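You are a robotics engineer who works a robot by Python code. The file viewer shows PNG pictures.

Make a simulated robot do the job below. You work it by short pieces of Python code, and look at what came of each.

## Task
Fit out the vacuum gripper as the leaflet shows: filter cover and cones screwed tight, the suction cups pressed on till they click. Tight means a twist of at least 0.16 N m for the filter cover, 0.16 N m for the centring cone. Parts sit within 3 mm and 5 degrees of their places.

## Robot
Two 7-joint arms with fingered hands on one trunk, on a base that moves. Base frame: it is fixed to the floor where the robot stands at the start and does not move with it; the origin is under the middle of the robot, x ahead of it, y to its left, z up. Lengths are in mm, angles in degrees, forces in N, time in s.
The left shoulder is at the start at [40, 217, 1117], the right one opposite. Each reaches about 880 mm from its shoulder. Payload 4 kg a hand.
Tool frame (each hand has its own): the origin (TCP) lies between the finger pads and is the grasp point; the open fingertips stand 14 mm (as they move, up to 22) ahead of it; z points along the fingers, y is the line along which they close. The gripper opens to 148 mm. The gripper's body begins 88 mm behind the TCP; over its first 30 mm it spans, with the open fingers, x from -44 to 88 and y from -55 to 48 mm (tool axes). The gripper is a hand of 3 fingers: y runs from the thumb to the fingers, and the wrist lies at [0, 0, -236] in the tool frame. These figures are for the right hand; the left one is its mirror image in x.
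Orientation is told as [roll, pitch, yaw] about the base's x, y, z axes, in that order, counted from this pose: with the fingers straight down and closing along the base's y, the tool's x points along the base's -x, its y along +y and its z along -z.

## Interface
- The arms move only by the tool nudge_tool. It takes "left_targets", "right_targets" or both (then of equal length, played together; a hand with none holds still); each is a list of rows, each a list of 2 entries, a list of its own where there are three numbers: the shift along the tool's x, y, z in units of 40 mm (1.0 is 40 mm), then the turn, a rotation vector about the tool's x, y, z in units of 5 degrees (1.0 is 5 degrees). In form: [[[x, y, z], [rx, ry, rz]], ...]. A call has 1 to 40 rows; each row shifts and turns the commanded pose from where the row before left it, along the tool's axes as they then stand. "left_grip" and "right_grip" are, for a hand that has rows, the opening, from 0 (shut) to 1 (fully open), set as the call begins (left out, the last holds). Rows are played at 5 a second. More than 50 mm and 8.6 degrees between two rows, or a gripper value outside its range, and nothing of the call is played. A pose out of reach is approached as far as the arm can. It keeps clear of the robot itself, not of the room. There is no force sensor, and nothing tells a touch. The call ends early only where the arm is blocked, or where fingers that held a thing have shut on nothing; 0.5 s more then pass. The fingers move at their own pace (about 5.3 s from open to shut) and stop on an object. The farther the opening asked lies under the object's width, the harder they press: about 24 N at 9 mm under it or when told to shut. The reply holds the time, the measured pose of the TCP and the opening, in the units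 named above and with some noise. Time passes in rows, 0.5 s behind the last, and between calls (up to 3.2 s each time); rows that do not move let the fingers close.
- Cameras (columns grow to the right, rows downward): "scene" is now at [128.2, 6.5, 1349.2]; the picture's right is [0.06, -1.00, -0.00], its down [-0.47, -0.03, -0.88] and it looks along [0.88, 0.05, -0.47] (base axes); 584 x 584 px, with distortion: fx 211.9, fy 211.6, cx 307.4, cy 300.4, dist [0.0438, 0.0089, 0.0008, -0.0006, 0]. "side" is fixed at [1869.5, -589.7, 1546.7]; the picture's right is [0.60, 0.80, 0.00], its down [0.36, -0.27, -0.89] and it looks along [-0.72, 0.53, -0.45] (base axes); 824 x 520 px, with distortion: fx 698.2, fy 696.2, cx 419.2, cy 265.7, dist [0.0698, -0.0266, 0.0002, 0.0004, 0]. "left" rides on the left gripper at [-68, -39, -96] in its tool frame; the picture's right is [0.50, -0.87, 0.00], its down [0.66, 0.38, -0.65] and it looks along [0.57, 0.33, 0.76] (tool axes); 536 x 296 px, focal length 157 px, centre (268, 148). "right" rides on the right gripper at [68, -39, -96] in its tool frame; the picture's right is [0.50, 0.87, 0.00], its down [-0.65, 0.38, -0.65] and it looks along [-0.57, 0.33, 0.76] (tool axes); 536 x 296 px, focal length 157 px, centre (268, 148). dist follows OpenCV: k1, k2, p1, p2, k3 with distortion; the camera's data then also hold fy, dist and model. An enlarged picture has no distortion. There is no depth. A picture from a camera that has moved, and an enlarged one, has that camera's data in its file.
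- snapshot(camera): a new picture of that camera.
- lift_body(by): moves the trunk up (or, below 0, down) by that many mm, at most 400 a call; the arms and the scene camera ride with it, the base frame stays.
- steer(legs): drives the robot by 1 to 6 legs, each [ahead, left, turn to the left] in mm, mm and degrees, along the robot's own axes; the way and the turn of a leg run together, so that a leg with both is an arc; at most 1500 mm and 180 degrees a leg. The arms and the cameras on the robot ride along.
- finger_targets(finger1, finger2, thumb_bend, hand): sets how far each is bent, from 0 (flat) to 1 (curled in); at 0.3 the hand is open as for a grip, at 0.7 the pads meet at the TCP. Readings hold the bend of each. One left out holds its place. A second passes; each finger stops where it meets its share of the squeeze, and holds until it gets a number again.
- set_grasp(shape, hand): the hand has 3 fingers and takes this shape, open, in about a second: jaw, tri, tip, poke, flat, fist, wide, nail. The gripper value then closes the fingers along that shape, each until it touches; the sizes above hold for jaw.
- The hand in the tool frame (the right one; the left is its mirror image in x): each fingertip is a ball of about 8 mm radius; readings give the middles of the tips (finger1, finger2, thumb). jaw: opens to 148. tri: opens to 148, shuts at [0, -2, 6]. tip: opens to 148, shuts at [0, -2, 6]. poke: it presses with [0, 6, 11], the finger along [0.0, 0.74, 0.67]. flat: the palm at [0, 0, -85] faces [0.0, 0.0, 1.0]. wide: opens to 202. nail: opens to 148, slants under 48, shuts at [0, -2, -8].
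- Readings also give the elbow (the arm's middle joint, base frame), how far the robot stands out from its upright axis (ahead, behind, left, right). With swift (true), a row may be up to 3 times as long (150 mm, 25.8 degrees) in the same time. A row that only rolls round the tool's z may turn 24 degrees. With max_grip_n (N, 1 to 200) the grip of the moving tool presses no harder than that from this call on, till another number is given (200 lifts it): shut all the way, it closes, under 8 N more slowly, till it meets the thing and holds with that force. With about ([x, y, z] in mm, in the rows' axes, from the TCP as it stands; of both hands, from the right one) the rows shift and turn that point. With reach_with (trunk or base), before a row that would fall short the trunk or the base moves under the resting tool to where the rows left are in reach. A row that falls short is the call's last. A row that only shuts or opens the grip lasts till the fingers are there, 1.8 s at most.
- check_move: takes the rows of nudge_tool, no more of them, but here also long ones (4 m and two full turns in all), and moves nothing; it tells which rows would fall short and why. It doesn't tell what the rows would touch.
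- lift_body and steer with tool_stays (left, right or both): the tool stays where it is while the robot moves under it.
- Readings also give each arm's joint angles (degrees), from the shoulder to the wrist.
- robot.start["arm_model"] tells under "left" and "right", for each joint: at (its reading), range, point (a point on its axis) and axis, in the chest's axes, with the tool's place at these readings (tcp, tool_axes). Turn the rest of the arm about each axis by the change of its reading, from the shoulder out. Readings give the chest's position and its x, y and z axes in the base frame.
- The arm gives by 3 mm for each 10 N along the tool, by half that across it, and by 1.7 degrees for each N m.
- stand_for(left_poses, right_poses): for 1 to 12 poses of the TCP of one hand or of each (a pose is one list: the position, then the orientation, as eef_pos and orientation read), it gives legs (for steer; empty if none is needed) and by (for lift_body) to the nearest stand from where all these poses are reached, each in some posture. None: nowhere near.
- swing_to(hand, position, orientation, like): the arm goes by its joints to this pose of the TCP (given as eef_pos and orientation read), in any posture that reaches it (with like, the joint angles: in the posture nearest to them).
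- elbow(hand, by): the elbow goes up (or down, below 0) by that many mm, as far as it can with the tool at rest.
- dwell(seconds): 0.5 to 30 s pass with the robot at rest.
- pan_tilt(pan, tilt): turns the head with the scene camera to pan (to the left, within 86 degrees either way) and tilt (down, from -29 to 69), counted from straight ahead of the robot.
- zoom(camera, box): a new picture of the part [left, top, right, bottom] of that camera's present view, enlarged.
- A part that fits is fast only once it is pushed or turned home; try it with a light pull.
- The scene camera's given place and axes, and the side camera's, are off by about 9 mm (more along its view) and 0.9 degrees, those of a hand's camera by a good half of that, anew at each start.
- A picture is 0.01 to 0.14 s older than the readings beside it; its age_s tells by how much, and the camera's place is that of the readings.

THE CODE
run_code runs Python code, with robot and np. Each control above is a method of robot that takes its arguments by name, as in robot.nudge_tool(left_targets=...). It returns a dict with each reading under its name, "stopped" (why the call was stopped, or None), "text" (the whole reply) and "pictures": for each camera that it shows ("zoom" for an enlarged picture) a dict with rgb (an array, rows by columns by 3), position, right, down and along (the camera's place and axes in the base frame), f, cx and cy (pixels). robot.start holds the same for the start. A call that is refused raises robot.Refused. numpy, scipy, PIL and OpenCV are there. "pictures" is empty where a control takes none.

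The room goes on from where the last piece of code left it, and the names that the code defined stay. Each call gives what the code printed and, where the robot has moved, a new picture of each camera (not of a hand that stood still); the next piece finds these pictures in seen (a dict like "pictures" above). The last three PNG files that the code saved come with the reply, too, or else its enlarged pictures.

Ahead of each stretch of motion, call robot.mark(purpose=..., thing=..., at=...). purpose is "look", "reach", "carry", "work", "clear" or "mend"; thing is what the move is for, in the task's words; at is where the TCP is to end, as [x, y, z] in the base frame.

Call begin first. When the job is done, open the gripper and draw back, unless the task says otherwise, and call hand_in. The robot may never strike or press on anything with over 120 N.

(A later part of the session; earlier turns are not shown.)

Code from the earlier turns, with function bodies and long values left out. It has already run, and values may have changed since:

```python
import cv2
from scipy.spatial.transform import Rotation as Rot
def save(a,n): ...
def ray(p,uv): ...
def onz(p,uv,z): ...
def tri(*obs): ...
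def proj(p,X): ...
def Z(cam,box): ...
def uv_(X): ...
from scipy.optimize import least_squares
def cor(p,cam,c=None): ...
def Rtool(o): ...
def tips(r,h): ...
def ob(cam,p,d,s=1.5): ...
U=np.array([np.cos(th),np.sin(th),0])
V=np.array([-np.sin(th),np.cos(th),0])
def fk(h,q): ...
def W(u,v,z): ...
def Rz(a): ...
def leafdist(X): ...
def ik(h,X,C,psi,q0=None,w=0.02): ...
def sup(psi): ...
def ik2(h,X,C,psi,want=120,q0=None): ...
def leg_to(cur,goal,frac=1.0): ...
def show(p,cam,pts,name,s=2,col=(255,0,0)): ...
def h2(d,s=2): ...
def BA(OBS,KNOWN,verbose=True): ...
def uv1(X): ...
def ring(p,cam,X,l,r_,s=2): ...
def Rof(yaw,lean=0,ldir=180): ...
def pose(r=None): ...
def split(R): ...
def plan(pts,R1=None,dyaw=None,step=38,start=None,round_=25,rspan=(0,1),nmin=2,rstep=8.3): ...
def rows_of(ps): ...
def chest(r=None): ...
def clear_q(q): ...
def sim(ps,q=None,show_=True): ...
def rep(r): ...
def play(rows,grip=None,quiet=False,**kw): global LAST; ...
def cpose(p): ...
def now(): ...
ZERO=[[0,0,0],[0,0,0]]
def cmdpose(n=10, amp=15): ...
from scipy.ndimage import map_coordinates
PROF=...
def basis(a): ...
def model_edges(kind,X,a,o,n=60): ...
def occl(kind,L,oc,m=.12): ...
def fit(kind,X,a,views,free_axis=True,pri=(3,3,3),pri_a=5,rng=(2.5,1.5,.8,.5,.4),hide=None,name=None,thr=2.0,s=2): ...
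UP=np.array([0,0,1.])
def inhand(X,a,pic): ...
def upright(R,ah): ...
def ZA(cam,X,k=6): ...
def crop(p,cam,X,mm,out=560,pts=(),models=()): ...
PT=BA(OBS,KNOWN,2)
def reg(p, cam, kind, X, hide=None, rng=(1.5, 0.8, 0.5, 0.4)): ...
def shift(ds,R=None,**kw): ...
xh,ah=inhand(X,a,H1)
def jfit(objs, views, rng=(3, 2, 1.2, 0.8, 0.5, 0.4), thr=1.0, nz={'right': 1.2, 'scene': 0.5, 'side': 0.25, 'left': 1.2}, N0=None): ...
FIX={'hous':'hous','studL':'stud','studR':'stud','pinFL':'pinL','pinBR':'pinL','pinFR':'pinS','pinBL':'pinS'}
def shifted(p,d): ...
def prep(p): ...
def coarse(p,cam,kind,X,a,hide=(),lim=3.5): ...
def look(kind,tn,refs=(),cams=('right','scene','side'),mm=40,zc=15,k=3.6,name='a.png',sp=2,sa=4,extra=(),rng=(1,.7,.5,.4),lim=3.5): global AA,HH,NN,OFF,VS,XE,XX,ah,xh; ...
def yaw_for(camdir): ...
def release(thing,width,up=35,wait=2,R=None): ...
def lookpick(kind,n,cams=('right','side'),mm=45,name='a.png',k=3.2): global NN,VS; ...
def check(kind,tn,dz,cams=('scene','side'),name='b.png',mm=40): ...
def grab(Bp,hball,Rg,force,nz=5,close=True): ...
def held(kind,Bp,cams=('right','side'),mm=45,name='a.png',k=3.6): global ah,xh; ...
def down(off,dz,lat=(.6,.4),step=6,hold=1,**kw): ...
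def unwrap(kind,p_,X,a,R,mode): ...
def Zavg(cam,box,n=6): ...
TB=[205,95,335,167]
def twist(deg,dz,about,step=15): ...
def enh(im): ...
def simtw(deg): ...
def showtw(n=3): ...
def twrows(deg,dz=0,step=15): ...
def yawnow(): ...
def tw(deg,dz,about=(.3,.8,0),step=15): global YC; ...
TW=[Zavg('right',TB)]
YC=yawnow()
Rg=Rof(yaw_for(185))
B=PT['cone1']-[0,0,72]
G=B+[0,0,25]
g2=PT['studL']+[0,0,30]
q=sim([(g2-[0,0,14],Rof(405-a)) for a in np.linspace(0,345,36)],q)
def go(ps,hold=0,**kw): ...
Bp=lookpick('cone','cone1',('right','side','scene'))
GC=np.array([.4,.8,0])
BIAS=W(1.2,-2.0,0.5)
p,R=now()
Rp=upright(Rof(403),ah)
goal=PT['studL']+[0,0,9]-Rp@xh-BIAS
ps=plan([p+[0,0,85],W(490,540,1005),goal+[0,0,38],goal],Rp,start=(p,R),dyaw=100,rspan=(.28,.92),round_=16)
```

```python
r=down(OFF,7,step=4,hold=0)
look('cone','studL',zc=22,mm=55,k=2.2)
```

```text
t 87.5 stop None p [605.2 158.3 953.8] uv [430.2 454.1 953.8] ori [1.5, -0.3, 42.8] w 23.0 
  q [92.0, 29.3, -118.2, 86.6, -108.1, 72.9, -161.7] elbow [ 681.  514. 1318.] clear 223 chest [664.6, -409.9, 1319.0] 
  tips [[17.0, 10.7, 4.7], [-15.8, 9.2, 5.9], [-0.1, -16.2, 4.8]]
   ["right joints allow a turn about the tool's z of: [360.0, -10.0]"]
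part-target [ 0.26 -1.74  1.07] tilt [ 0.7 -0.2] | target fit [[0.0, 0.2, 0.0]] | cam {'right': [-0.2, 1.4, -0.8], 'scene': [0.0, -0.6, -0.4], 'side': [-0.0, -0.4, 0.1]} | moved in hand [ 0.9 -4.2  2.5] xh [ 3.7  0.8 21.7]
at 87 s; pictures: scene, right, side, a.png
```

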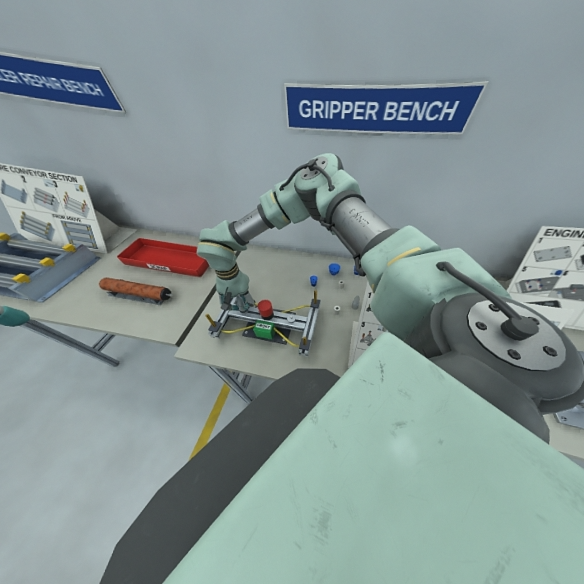

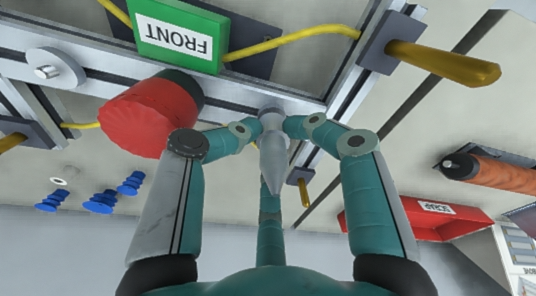

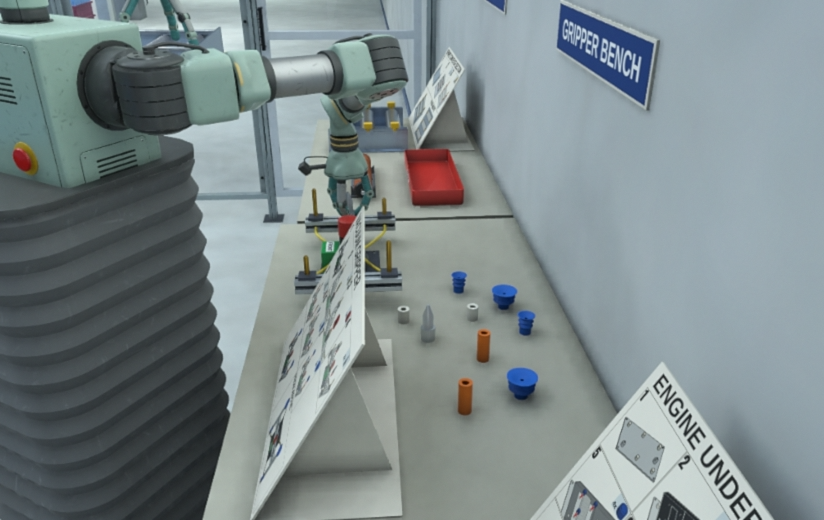

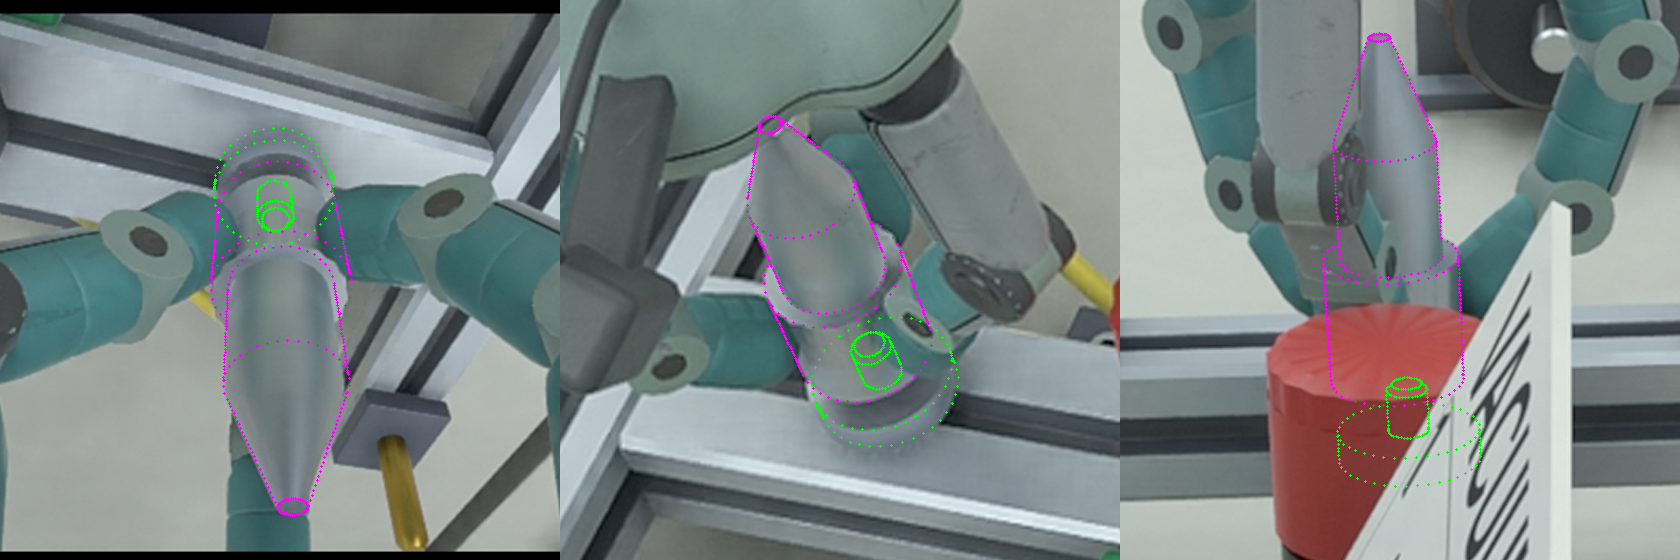

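```python
import inspect
SKIP={('side','studL'),('side','studR')}
def jfit(objs,views,rng=(1,.7,.5,.4),thr=1.0,nz={'right':1.5,'scene':.5,'side':.25,'left':1.2},N0=None,link=None):
    cams=sorted({c for p,c in views});VV=[]
    for p,cam in views:
        im=cv2.GaussianBlur((255*(p['rgb']/255.)**.75).astype(np.float32),(0,0),1.0);hs=cv2.cvtColor(cv2.GaussianBlur(p['rgb'],(0,0),1.0),cv2.COLOR_RGB2HSV)
        teal=cv2.dilate(cv2.erode(((hs[...,0]>80)&(hs[...,0]<100)&(hs[...,1]>100)&(hs[...,2]>30)).astype(np.uint8),np.ones((3,3))),np.ones((9,9)))
        g=im.mean(2,keepdims=True);im=g+2.0*(im-g)
        VV.append((cor(p,cam),im,teal,cams.index(cam)))
    no=len(objs);X0=np.array([o[1] for o in objs],float);A0=np.array([o[2] for o in objs],float);X=X0.copy();A=A0.copy()
    N=np.array([(N0 or {}).get(c,np.zeros(3)) for c in cams],float)
    for rg in rng:
        M=[]
        for q0,im,teal,ci in VV:
            q=dict(q0);q['position']=q0['position']+N[ci];wh=np.array(im.shape[1::-1])
            for oi,o in enumerate(objs):
                if len(o)>5 and (cams[ci],o[5]) in SKIP: continue
                dep=(X[oi]-q['position'])@q['along']
                if dep<30: continue
                sc=q['f']/dep;c=proj(q,X[oi])
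                if (c<-60*sc).any() or (c>wh+60*sc).any(): continue
                L,T=model_edges(o[0],X[oi],A[oi],q['position']);B=np.array([*basis(A[oi]),A[oi]]).T;Pw=X[oi]+L@B.T
                u0=proj(q,Pw);t=proj(q,Pw+.05*T@B.T)-u0;t/=np.linalg.norm(t,axis=1)[:,None];nn=t[:,::-1]*[1,-1]
                w=max(2.0,rg*sc);ss=np.arange(-w-1,w+1.01,.25);ok=(u0>3).all(1)&(u0<wh-4).all(1)
                if not ok.any(): continue
                for oj in range(no):
                    if oj!=oi and np.linalg.norm(X[oj]-X[oi])<130:
                        Bh=np.array([*basis(A[oj]),A[oj]]).T;ok&=~occl(objs[oj][0],(Pw-X[oj])@Bh,Bh.T@(q['position']-X[oj]),-.4 if oj<oi else .2)
                L,u0,nn=L[ok],u0[ok],nn[ok]
                if len(L)==0: continue
                S=u0[:,None]+nn[:,None]*ss[None,:,None]
                I=np.stack([map_coordinates(im[...,c],[S[...,1],S[...,0]],order=1,mode='nearest') for c in range(3)],-1)
                g=np.linalg.norm(I[:,4:]-I[:,:-4],axis=2);sm=ss[2:-2];j=(np.sqrt(g)*np.exp(-.4*(sm/w)**2)).argmax(1);gm=g[np.arange(len(j)),j]
                for _ in range(6):
                    jj=np.clip(j[:,None]+[0,-1,1],0,len(sm)-1);j=jj[np.arange(len(j)),np.take_along_axis(g,jj,1).argmax(1)]
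                e=u0+nn*sm[j][:,None];tl=lambda x:map_coordinates(teal,[x[:,1],x[:,0]],order=0)>0
                ok=(gm>thr)&(j>0)&(j<len(sm)-1)&~tl(e)&~tl(u0)
                if ok.any(): M.append((q0,ci,oi,L[ok],nn[ok],e[ok],np.minimum(1,gm[ok]/8)/max(.5,.12*sc)))
        def un(x):
            O=x[:5*no].reshape(-1,5);return O[:,:3],np.array([Rot.from_rotvec(np.radians([o[3],o[4],0])).apply(a) for o,a in zip(O,A)]),x[5*no:].reshape(-1,3)
        def f(x):
            Xs,As,Ns=un(x);Bs=[np.array([*basis(a),a]).T for a in As]
            d=np.concatenate([((proj(q,Xs[oi]-Ns[ci]+L@Bs[oi].T)-e)*nn).sum(1)*w*.5 for q,ci,oi,L,nn,e,w in M])
            cs=max(1,1.5*rg);d=np.sign(d)*cs*np.sqrt(np.log1p((d/cs)**2))*.6
            return np.concatenate([d]+[(Xs[i]-X0[i])/objs[i][3] for i in range(no)]+[np.degrees(As[i]-A0[i])/objs[i][4] for i in range(no)]+[Ns[i]/nz[c] for i,c in enumerate(cams)])
        so=least_squares(f,np.r_[np.c_[X,np.zeros((no,2))].ravel(),N.ravel()],x_scale='jac',max_nfev=25);X,A,N=un(so.x)
    return X,A,dict(zip(cams,N))
PT['cover']=PT['hous']+[0,0,-5.7];FIX['cover']='red'
def look(kind,tn,refs=(),mm=40,zc=15,k=3.6,name='a.png',sa=4,lim=4.5,cams=('right','scene','side'),hand_refs=()):
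    global VS,XX,AA,HH,NN,xh,ah,OFF,XE
    T=PT[tn];VS=[(ZA(c,T+[0,0,zc],k if c=='right' else 6),c) for c in cams];V2=[(ZA('right',PT[n]+[0,0,np.mean([x[0] for x in PROF[FIX[n]]])],2.5),'right') for n in hand_refs]
    p,R=now();Xp=p+R@xh;ap=R@ah;N0={c:np.zeros(3) for c in cams};A_=np.eye(3)*.01;b_=(Xp+BIAS)*.01
    for p_,c in VS[1:]:
        o,d=ray(cor(p_,c),coarse(p_,c,kind,Xp+BIAS*.7,ap,lim=lim));Mx=np.eye(3)-np.outer(d,d);A_=A_+Mx;b_=b_+Mx@o
    X0=np.linalg.solve(A_,b_)
    o,d=ray(cor(VS[0][0],'right'),coarse(VS[0][0],'right',kind,Xp,ap,lim=3));N0['right']=X0-(o+d*((Xp-o)@d))
    names=[tn]+[n for n in dict.fromkeys(tuple(refs)+tuple(hand_refs))]
    objs=[[kind,X0,ap,2,sa,'part']]+[[FIX[n],PT[n],UP,.15,.01,n] for n in names]
    X,A,NN=jfit(objs,VS+V2,(1.2,.8,.5,.4),N0=N0);XX,AA,HH=X[0],A[0],X[1];OFF=np.array([(XX-HH)@U,(XX-HH)@V,(XX-HH)[2]]);XE=X
    xn=R.T@(XX-p-NN['right'])
    print('part-target',OFF.round(2),'coarse',uv1(X0-T),'tilt',np.degrees([AA@U,AA@V]).round(1),'| refs',[uv1(X[i]-objs[i][1]).tolist() for i in range(1,len(objs))],'| cam',{c:uv1(n).tolist() for c,n in NN.items()},'| moved in hand',uv1(R@(xn-xh)),'xh',xn.round(1),np.degrees((R.T@AA)[:2]).round(1))
    xh,ah=xn,R.T@AA
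    save(np.hstack([crop(shifted(p_,NN[c_]),c_,T+[0,0,zc],mm,models=[(objs[i][0],X[i],A[i]) for i in range(len(objs))])[0] for p_,c_ in VS]),name)
xh=np.array([-.1,2.8,24.2]);ah=now()[1].T@UP
look('cone','studL',('cover','pinFL','pinBL'),zc=22,mm=55,k=2.2,hand_refs=('cover','pinFL'))
```

```text
part-target [ 0.97 -0.87  0.76] coarse [-0.2 -1.3  0.6] tilt [ 0.6 -0.5] | refs [[-0.1, 0.1, 0.1], [0.1, -0.1, -0.1], [0.0, -0.1, 0.1], [-0.1, 0.0, -0.0]] | cam {'right': [1.3, -2.2, 1.4], 'scene': [0.5, 0.1, -0.3], 'side': [0.0, 0.1, -0.3]} | moved in hand [0.  0.2 0. ] xh [-0.3  2.8 24.2] [-0.1  0.7]
at 87 s; pictures: a.png
```

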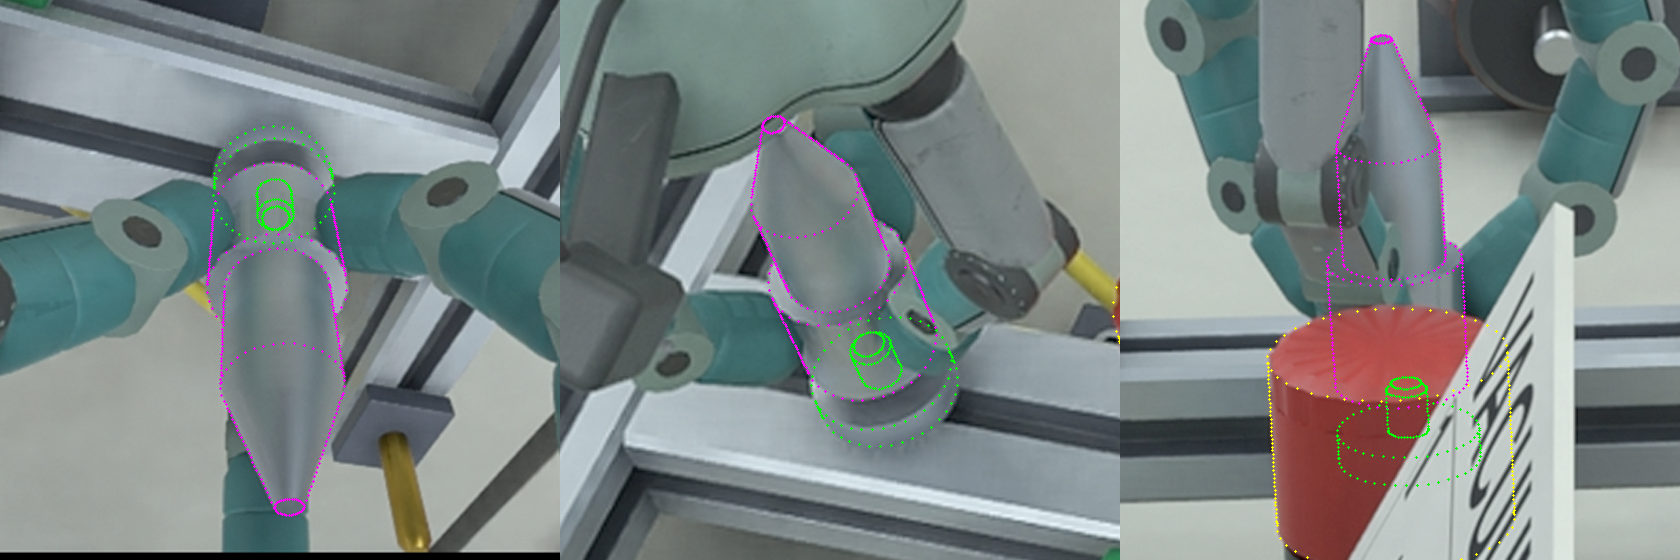

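```python
r=shift([(-.9,.8,0),(0,0,-.8),(0,0,-1.5),(0,0,-2),(0,0,-2),(0,0,-1.5)])
LK=lambda:look('cone','studL',('cover','pinFL','pinBL'),zc=22,mm=55,k=2.2,hand_refs=('cover','pinFL','pinBL'))
LK()
```

```text
t 88.9 stop None p [604.5 159.6 948.4] uv [429.  454.9 948.4] ori [1.4, -0.4, 42.8] w 22.7 
  q [91.3, 28.9, -118.2, 85.4, -107.9, 72.5, -162.3] elbow [ 681.  512. 1312.] clear 222 chest [666.0, -411.4, 1319.6] 
  tips [[16.3, 9.4, 5.1], [-15.5, 9.0, 4.6], [-0.1, -16.2, 4.8]]
   ["right joints allow a turn about the tool's z of: [360.0, -10.0]"]
part-target [ 0.25 -0.38 -3.68] coarse [-1.8 -0.1 -4.2] tilt [-0.   0.1] | refs [[-0.0, 0.2, 0.1], [0.0, -0.1, -0.1], [-0.0, -0.1, 0.1], [-0.1, 0.0, -0.1]] | cam {'right': [1.2, -1.9, 1.1], 'scene': [0.7, -0.1, -0.3], 'side': [0.0, 0.1, -0.3]} | moved in hand [ 0.4 -0.1  0.3] xh [-0.2  2.4 23.9] [-0.4  1.6]
at 89 s; pictures: scene, right, side, a.png
```

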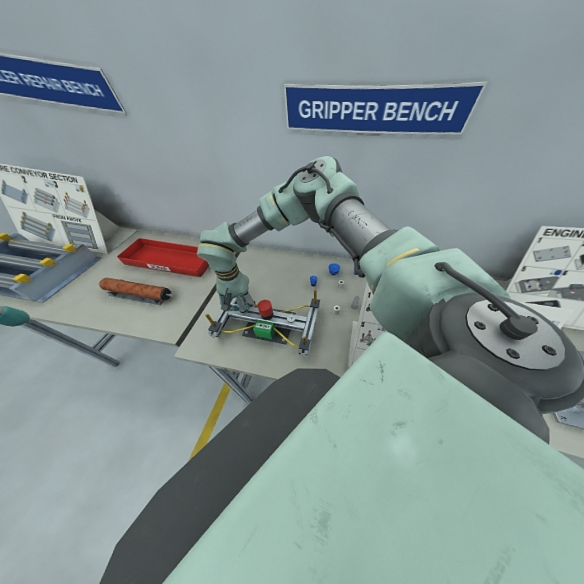

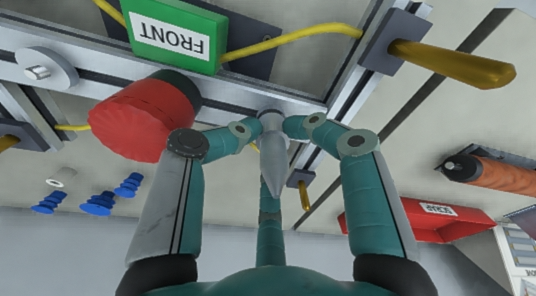

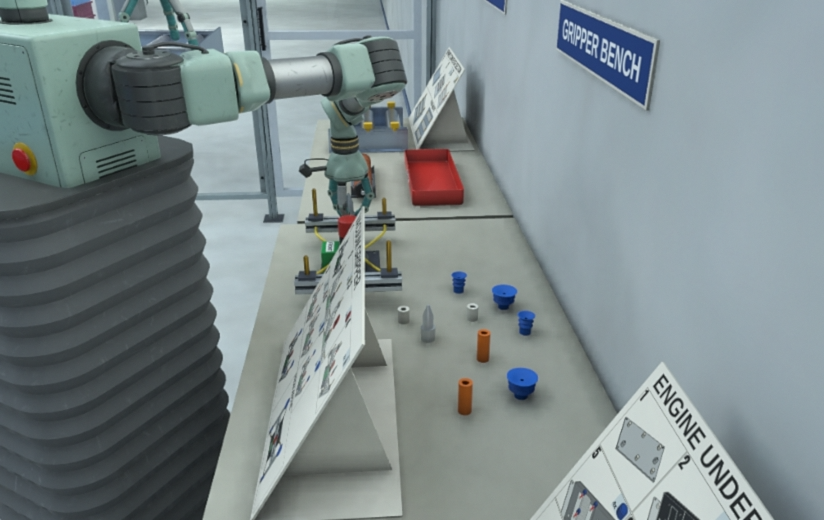

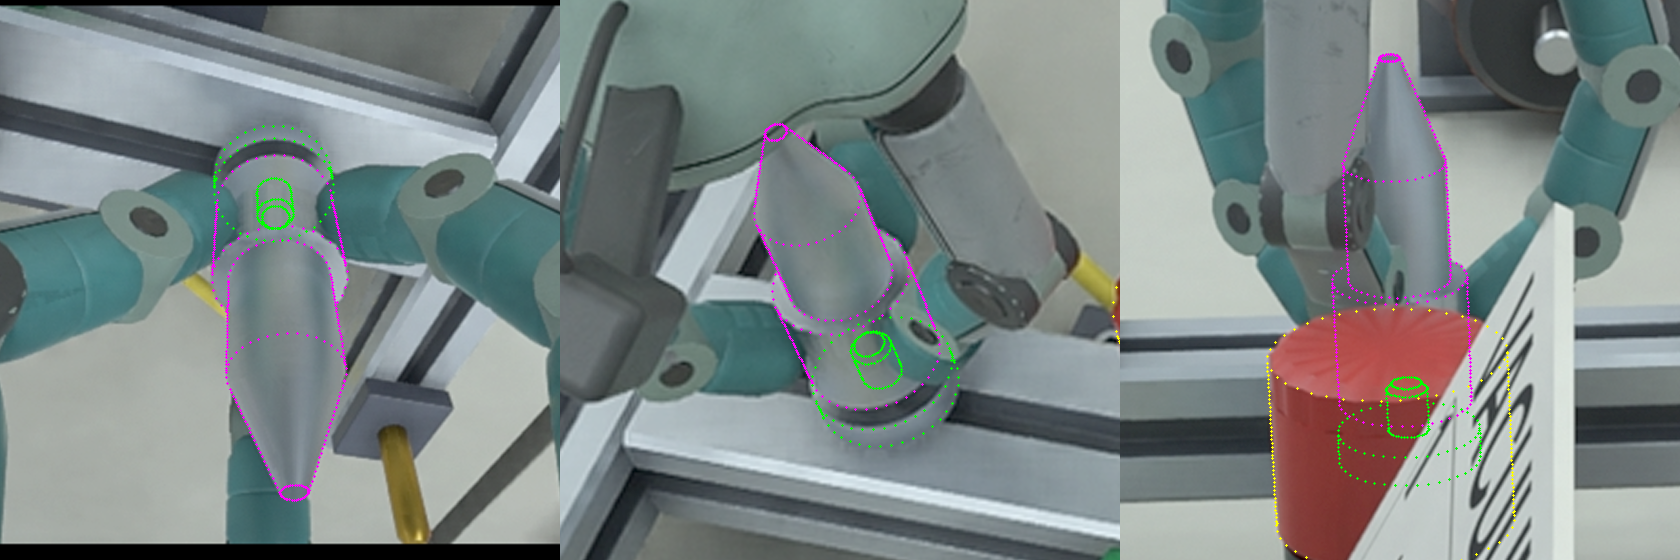

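```python
def screw(deg,dz,step=16,about=None,minclear=105):
    global YC
    p,R=now();ax=-R.T@UP;ab=(xh-[.3,.6,0]) if about is None else np.array(about)
    q=sim([(p,Rz(-a)@R) for a in np.linspace(0,deg,int(abs(deg)/10)+2)]);assert clear_q(q)[0]>minclear and abs(q[6])<171.5
    n=int(np.ceil(abs(deg)/step))+1;k=np.arange(n);v=np.minimum(1,np.minimum((k+1)/2,(n-k)/2));v=v/v.sum()
    r=play([[(ax*dz*a/40).tolist(),(ax*deg*a/5).tolist()] for a in v],swift=bool(step>8.4),about=[float(x) for x in ab])
    YC-=deg;print('  yaw lag',round((yawnow()-YC+180)%360-180,2));TW.append(Zavg('right',TB));return r
TB=[228,108,318,158];TW=[Zavg('right',TB)];YC=yawnow()
robot.mark(purpose='work',thing='centring cone',at=(now()[0]-[0,0,6]).round().tolist())
r=screw(345,1.8);LK();showtw()
```

```text
sim n 35 end [  64.   30.  -71.   84. -149.  110.  160.] elbow [ 711.  502. 1185.] clear end 117 min 117 err 0.0
t 94.0 stop None p [605.2 159.5 946.9] uv [429.6 455.1 946.9] ori [1.4, -0.1, 58.2] w 23.6 
  q [65.5, 31.4, -73.7, 84.9, -146.4, 108.9, 161.8] elbow [ 715.  505. 1194.] clear 120 chest [666.0, -411.0, 1319.5] 
  tips [[17.0, 9.7, 4.9], [-15.2, 10.0, 6.0], [-0.1, -16.2, 4.8]]
   ["right joints allow a turn about the tool's z of: [20.0, -350.0]"]
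  yaw lag 0.4
part-target [ 4.13  0.01 -3.3 ] coarse [ 4.4  0.4 -3.5] tilt [-0.1 -0.2] | refs [[-0.0, 0.1, 0.1], [-0.1, -0.0, -0.1], [0.0, -0.2, 0.1], [0.0, 0.1, 0.1]] | cam {'right': [5.8, -1.5, 1.7], 'scene': [0.4, 0.0, -0.4], 'side': [0.1, 0.1, -0.2]} | moved in hand [-0.3 -0.2  0.5] xh [-0.   2.7 23.4] [0.2 1.3]
at 94 s; pictures: scene, right, side, a.png, b.png
```

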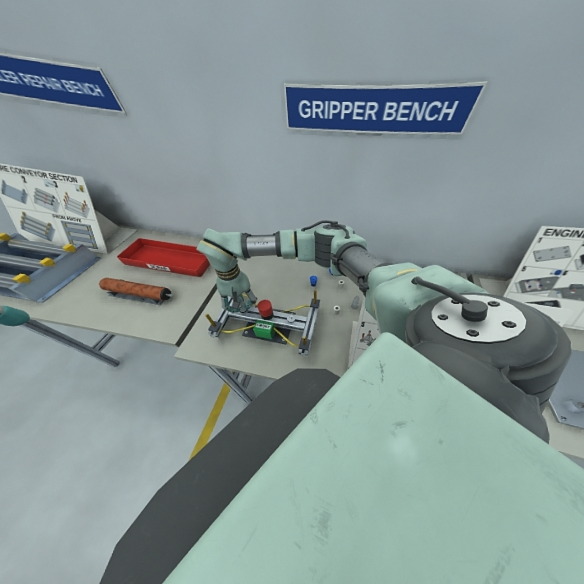

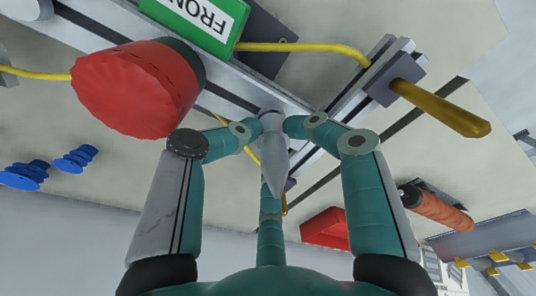

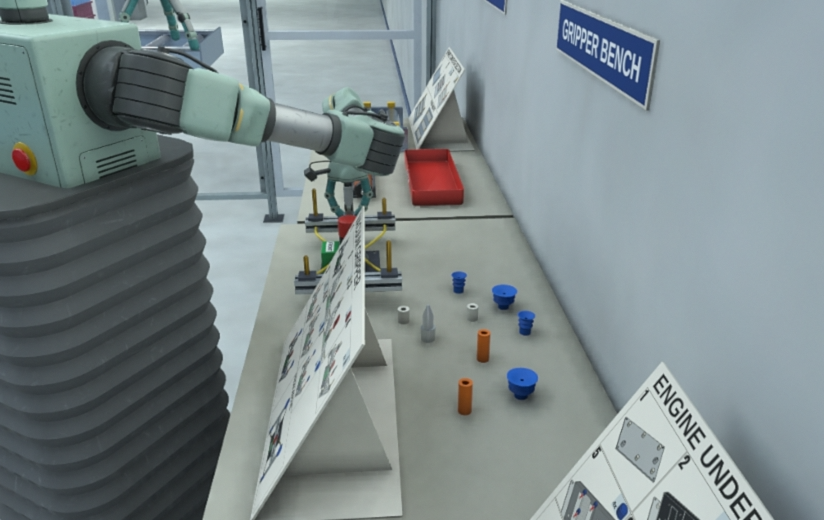

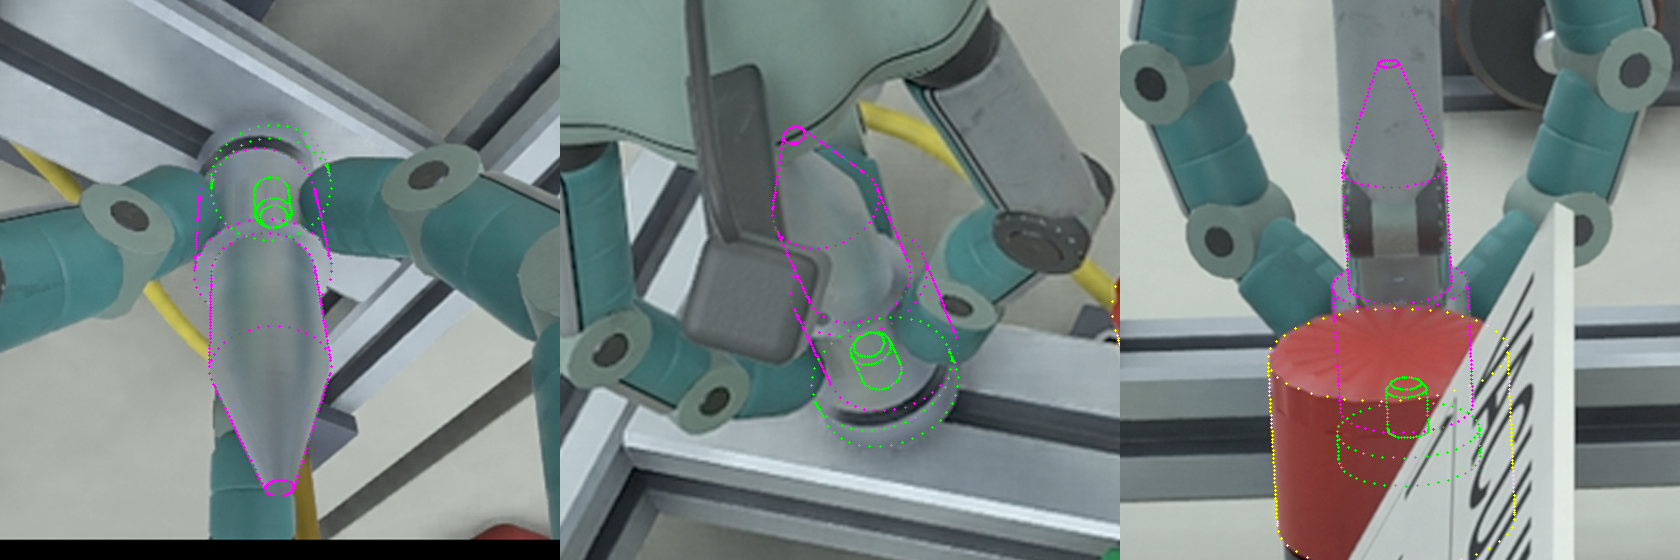

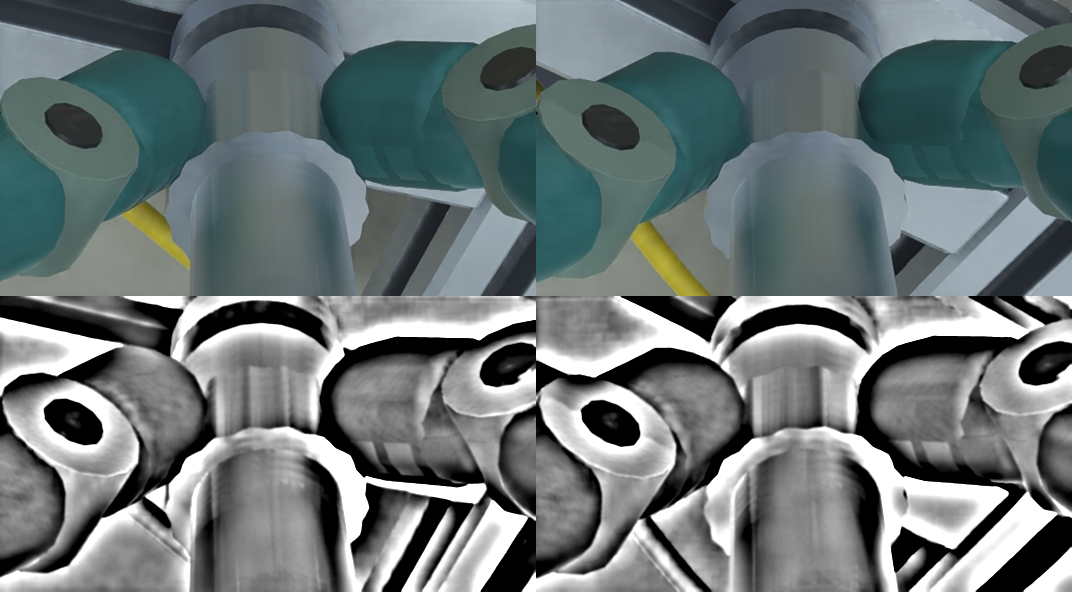

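```python
def score(p,cam,kind,X,a,G=None):
    q=cor(p,cam);gx,gy=G or prep(p);L,T=model_edges(kind,X,a,q['position']);B=np.array([*basis(a),a]).T;Pw=X+L@B.T
    u0=proj(q,Pw);t=proj(q,Pw+.05*T@B.T)-u0;t/=np.linalg.norm(t,axis=1)[:,None];nn=t[:,::-1]*[1,-1];best=0
    h,w=gx.shape[:2]
    for dx in(-1,0,1):
        x=np.clip((u0[:,0]+dx).round().astype(int),0,w-1);y=np.clip(u0[:,1].round().astype(int),0,h-1)
        best=max(best,np.sqrt(np.minimum(np.linalg.norm(gx[y,x]*nn[:,:1]+gy[y,x]*nn[:,1:],axis=1),15)).mean())
    return best
def onaxis(kind,tn,zr,refs=(),mm=55,zc=22,k=2.2,name='a.png',cams=('right','scene','side')):
    global VS,xh,ah,NN
    T=PT[tn];VS=[(ZA(c,T+[0,0,zc],k if c=='right' else 6),c) for c in cams];zs=np.arange(zr[0],zr[1]+.01,.35)
    s=np.zeros(len(zs))
    for p_,c in VS:
        if c!='right':
            G=prep(p_);s+=[score(p_,c,kind,T+[0,0,z_],UP,G) for z_ in zs]
    X0=T+[0,0,zs[s.argmax()]];p,R=now();N0={}
    if 'right' in cams:
        ps_=shifted(VS[0][0],BIAS*.7);o,d=ray(cor(ps_,'right'),coarse(ps_,'right',kind,X0,UP,lim=3.5));N0['right']=BIAS*.7+X0-(o+d*((X0-o)@d))
    objs=[[kind,X0,UP,np.array([.2,.2,1.5]),.5,'part']]+[[FIX[n],PT[n],UP,.15,.01,n] for n in (tn,)+tuple(refs)]
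    X,A,NN=jfit(objs,VS,(1.2,.8,.5,.4),N0=N0)
    if 'right' in cams: xh=R.T@(X[0]-p-NN['right']);ah=R.T@A[0]
    print('on axis: scan z %.1f'%zs[s.argmax()],'fit',uv1(X[0]-X[1]),'tilt',np.degrees([A[0]@U,A[0]@V]).round(1),'xh',xh.round(1),{c:uv1(n).tolist() for c,n in NN.items()})
    save(np.hstack([crop(shifted(p_,NN[c_]),c_,T+[0,0,zc],mm,models=[(objs[i][0],X[i],A[i]) for i in range(2)])[0] for p_,c_ in VS]),name);return X[0]
def rewind(deg,up,width=37):
    p,R=now();y=split(R)[1];R1=Rof(y+deg);c=p+R@(xh+ah*17);goal=c-R1@np.r_[GC[:2],(xh+ah*17)[2]]+[0,0,up]
    ps=plan([goal],R1,start=(p+[0,0,up],R),dyaw=deg,rstep=24);sim(ps)
    return play([[(R.T@UP*up/40).tolist(),[0,0,0]],ZERO]+rows_of(ps),grip=width/148,swift=True)
r=rewind(345,3.0)
OA=lambda zr=(-11,-3):onaxis('cone','studL',zr,('cover','pinFL','pinBL'))
X=OA()
```

```text
sim n 17 end [  91.   27. -119.   81. -104.   73. -166.] elbow [ 670.  508. 1313.] clear end 225 min 127 err 0.0
t 98.3 stop None p [602.7 161.7 947. ] uv [426.3 455.7 947. ] ori [0.1, 0.1, 43.1] w 35.5 
  q [91.9, 27.6, -119.7, 83.2, -104.7, 72.1, -164.5] elbow [ 672.  507. 1314.] clear 226 chest [664.5, -409.4, 1318.5] 
  tips [[23.0, 13.4, 5.4], [-23.1, 13.8, 5.7], [-0.5, -25.9, 6.1]]
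   ["right joints allow a turn about the tool's z of: [360.0, 0.0]"]
on axis: scan z -4.7 fit [-0.  -0.2 -4.9] tilt [-0. -0.] xh [-0.7  0.  23. ] {'right': [2.3, -2.4, 0.3], 'scene': [0.5, 0.1, -0.2], 'side': [0.1, 0.1, -0.2]}
at 98 s; pictures: scene, right, side, a.png
```

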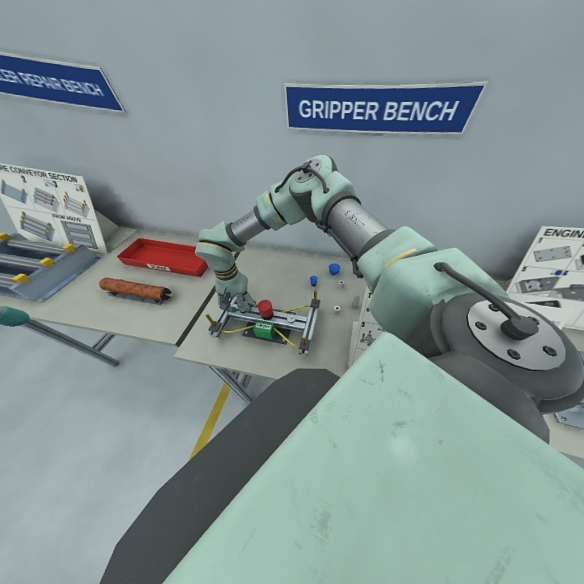

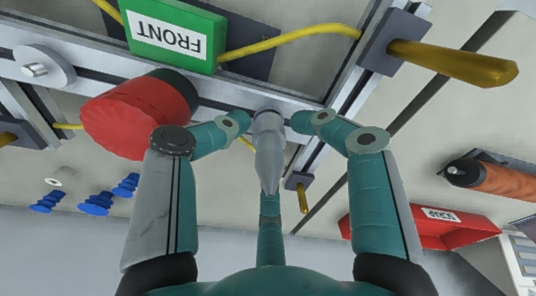

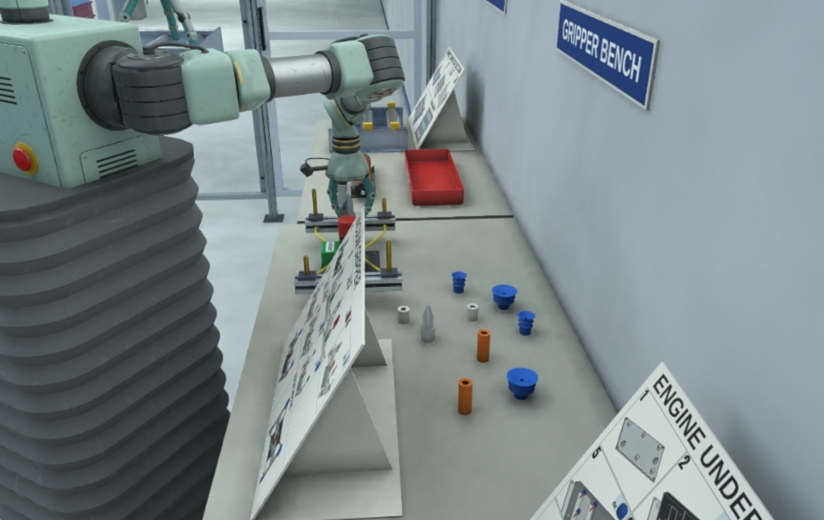

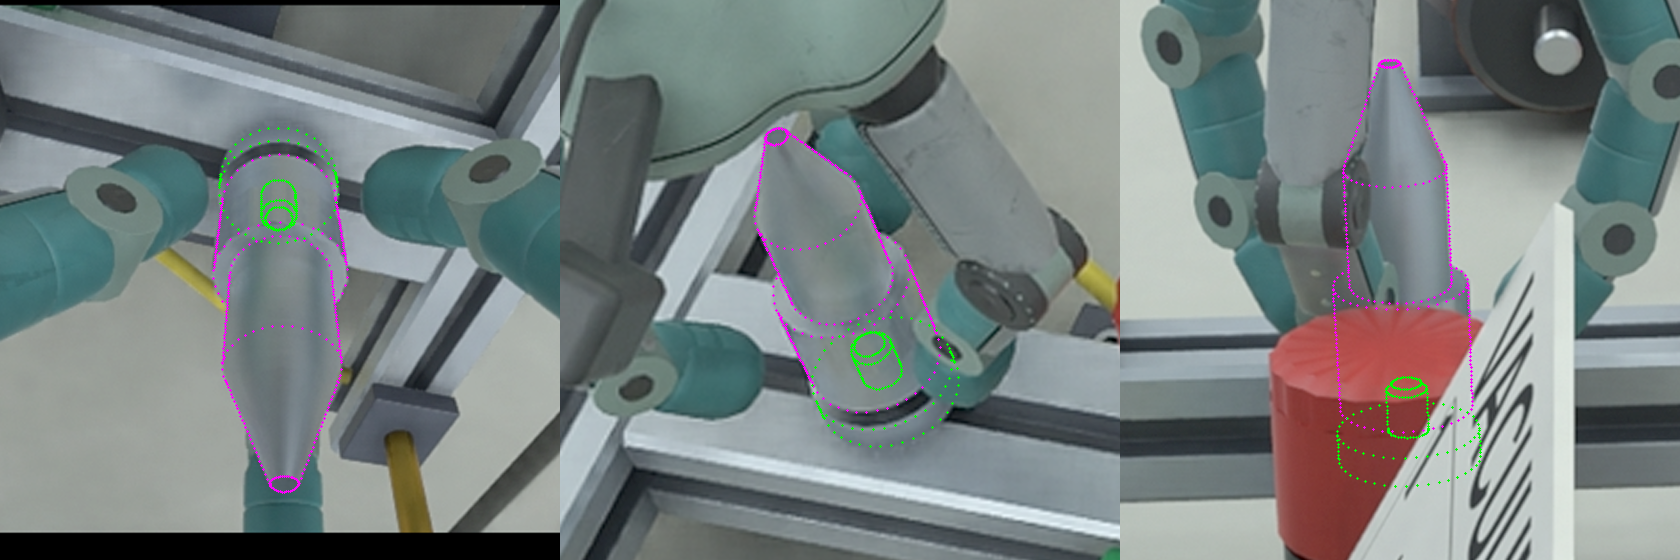

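```python
def regrip(h=23.5,force=200):
    global TW,YC,xh
    d=np.r_[xh[:2]-GC[:2],xh[2]-h];d[:2]*=.8
    r=play([[(d/40).tolist(),[0,0,0]]]+[ZERO]*2,grip=0,max_grip_n=force);xh=np.r_[GC[:2],h];TW=[Zavg('right',TB)];YC=yawnow();return r
r=regrip()
r=screw(345,2.0,step=22,about=(0,0,0));X=OA();showtw()
```

```text
t 100.1 stop None p [602.4 159.8 946.8] uv [427.1 453.9 946.8] ori [0.0, 0.2, 43.1] w 21.1 
  q [91.9, 27.7, -119.7, 83.4, -104.6, 72.2, -164.4] elbow [ 674.  508. 1316.] clear 225 chest [664.5, -409.3, 1318.5] 
  tips [[15.8, 9.6, 5.8], [-15.5, 8.9, 6.1], [0.3, -17.6, 5.2]]
   ["right joints allow a turn about the tool's z of: [360.0, 0.0]"]
sim n 35 end [  68.   30.  -77.   82. -143.  107.  162.] elbow [ 701.  505. 1199.] clear end 132 min 132 err 0.0
t 104.0 stop None p [603.6 160.7 945.4] uv [427.6 455.3 945.4] ori [-0.3, -0.1, 57.6] w 21.1 
  q [65.8, 30.3, -74.5, 82.9, -146.5, 109.5, 161.4] elbow [ 706.  504. 1198.] clear 129 chest [662.9, -410.1, 1323.5] 
  tips [[15.7, 9.6, 4.9], [-15.0, 8.8, 3.7], [0.3, -17.6, 5.2]]
   ["right joints allow a turn about the tool's z of: [20.0, -350.0]"]
  yaw lag -0.36
on axis: scan z -5.4 fit [ 0.1 -0.3 -5.8] tilt [-0.  -0.1] xh [-0.5  1.4 23. ] {'right': [1.7, -1.5, 0.9], 'scene': [0.5, 0.1, -0.3], 'side': [0.1, 0.1, -0.2]}
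at 104 s; pictures: scene, right, side, a.png, b.png
```

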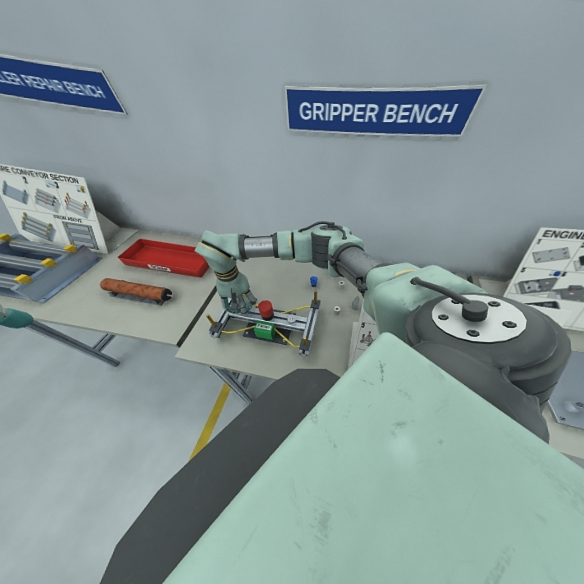

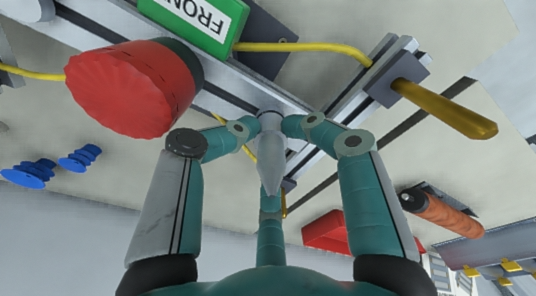

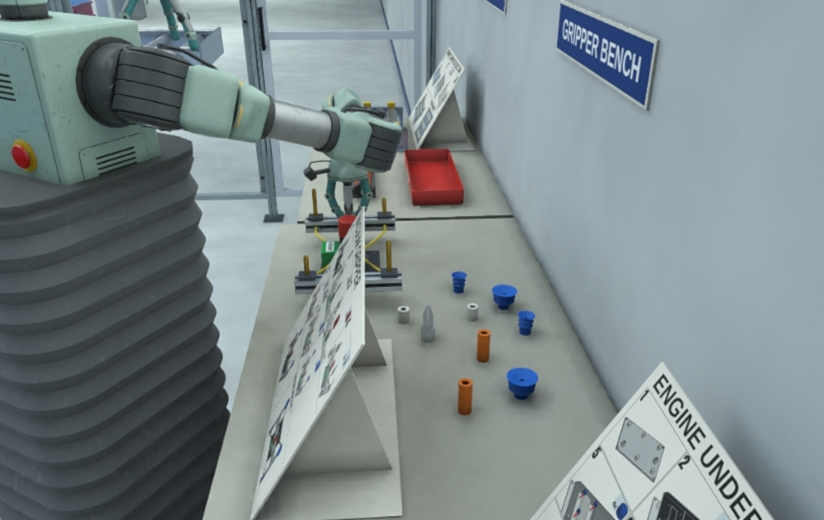

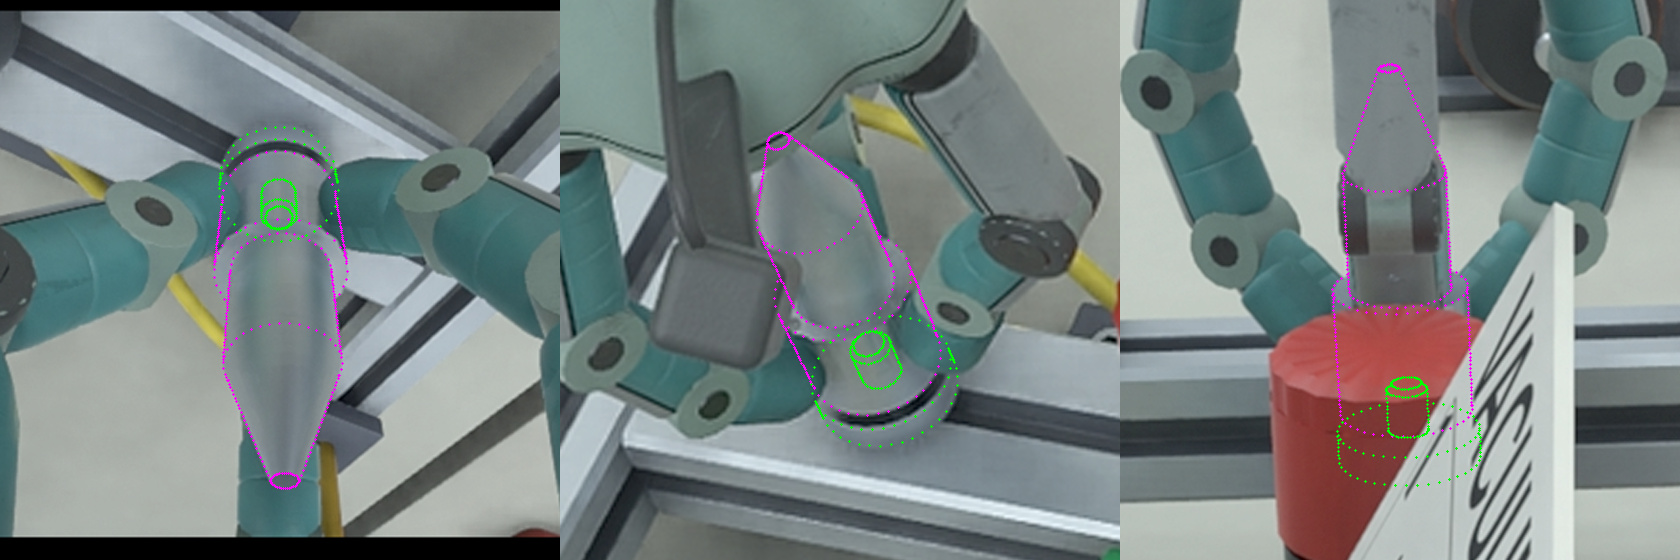

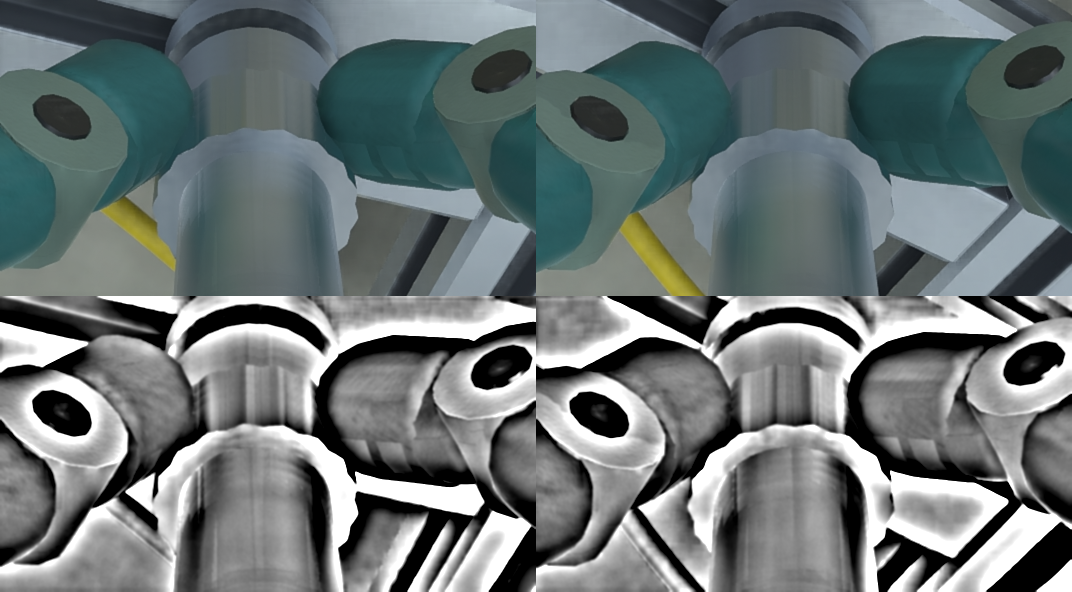

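```python
def cycle(deg=345,up=1.0,dz=2.0,back=345):
    rewind(back,up);X=OA();assert np.linalg.norm(xh[:2]-GC[:2])<3.5 and abs(xh[2]-23.5)<4
    regrip();screw(deg,dz,step=22,about=(0,0,0));X=OA();showtw()
cycle()
```

```text
sim n 17 end [  90.   27. -119.   81. -105.   72. -165.] elbow [ 668.  508. 1313.] clear end 227 min 133 err 0.0
t 108.8 stop None p [603.5 160.9 947.9] uv [427.4 455.4 947.9] ori [0.2, 0.4, 42.7] w 38.4 
  q [91.2, 27.9, -119.1, 82.9, -104.9, 72.1, -164.7] elbow [ 674.  507. 1318.] clear 226 chest [665.0, -409.7, 1322.5] 
  tips [[23.3, 13.6, 5.9], [-22.1, 12.8, 5.6], [0.1, -26.1, 5.2]]
   ["right joints allow a turn about the tool's z of: [360.0, 0.0]"]
on axis: scan z -5.8 fit [-0.  -0.2 -6. ] tilt [ 0. -0.] xh [ 0.4  0.3 24.8] {'right': [2.4, -2.5, 0.6], 'scene': [0.5, 0.1, -0.3], 'side': [0.1, 0.1, -0.2]}
t 110.0 stop None p [603.9 161.7 944.3] uv [427.3 456.3 944.3] ori [0.2, 0.4, 42.7] w 24.4 
  q [91.0, 28.0, -119.2, 82.9, -105.0, 71.9, -164.5] elbow [ 673.  508. 1314.] clear 225 chest [665.0, -409.2, 1322.4] 
  tips [[16.8, 9.1, 5.1], [-14.1, 7.8, 5.9], [1.0, -18.9, 5.4]]
   ["right joints allow a turn about the tool's z of: [360.0, 0.0]"]
sim n 35 end [  66.   30.  -75.   81. -145.  108.  161.] elbow [ 702.  503. 1196.] clear end 130 min 130 err 0.0
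t 114.0 stop None p [603.4 161.6 942.9] uv [427.  456.  942.9] ori [0.0, 0.5, 57.8] w 24.4 
  q [66.3, 30.6, -74.9, 82.6, -145.0, 108.6, 161.2] elbow [ 706.  506. 1195.] clear 127 chest [664.1, -409.7, 1319.9] 
  tips [[16.8, 9.1, 5.1], [-14.0, 9.1, 4.7], [0.4, -17.7, 4.2]]
   ["right joints allow a turn about the tool's z of: [20.0, -350.0]"]
  yaw lag 0.12
on axis: scan z -6.5 fit [ 0.1 -0.2 -7.2] tilt [-0.2  0.1] xh [ 1.   1.3 22.7] {'right': [1.9, -2.1, 0.8], 'scene': [0.6, -0.1, -0.3], 'side': [0.1, 0.1, -0.2]}
at 114 s; pictures: scene, right, side, a.png, b.png
```

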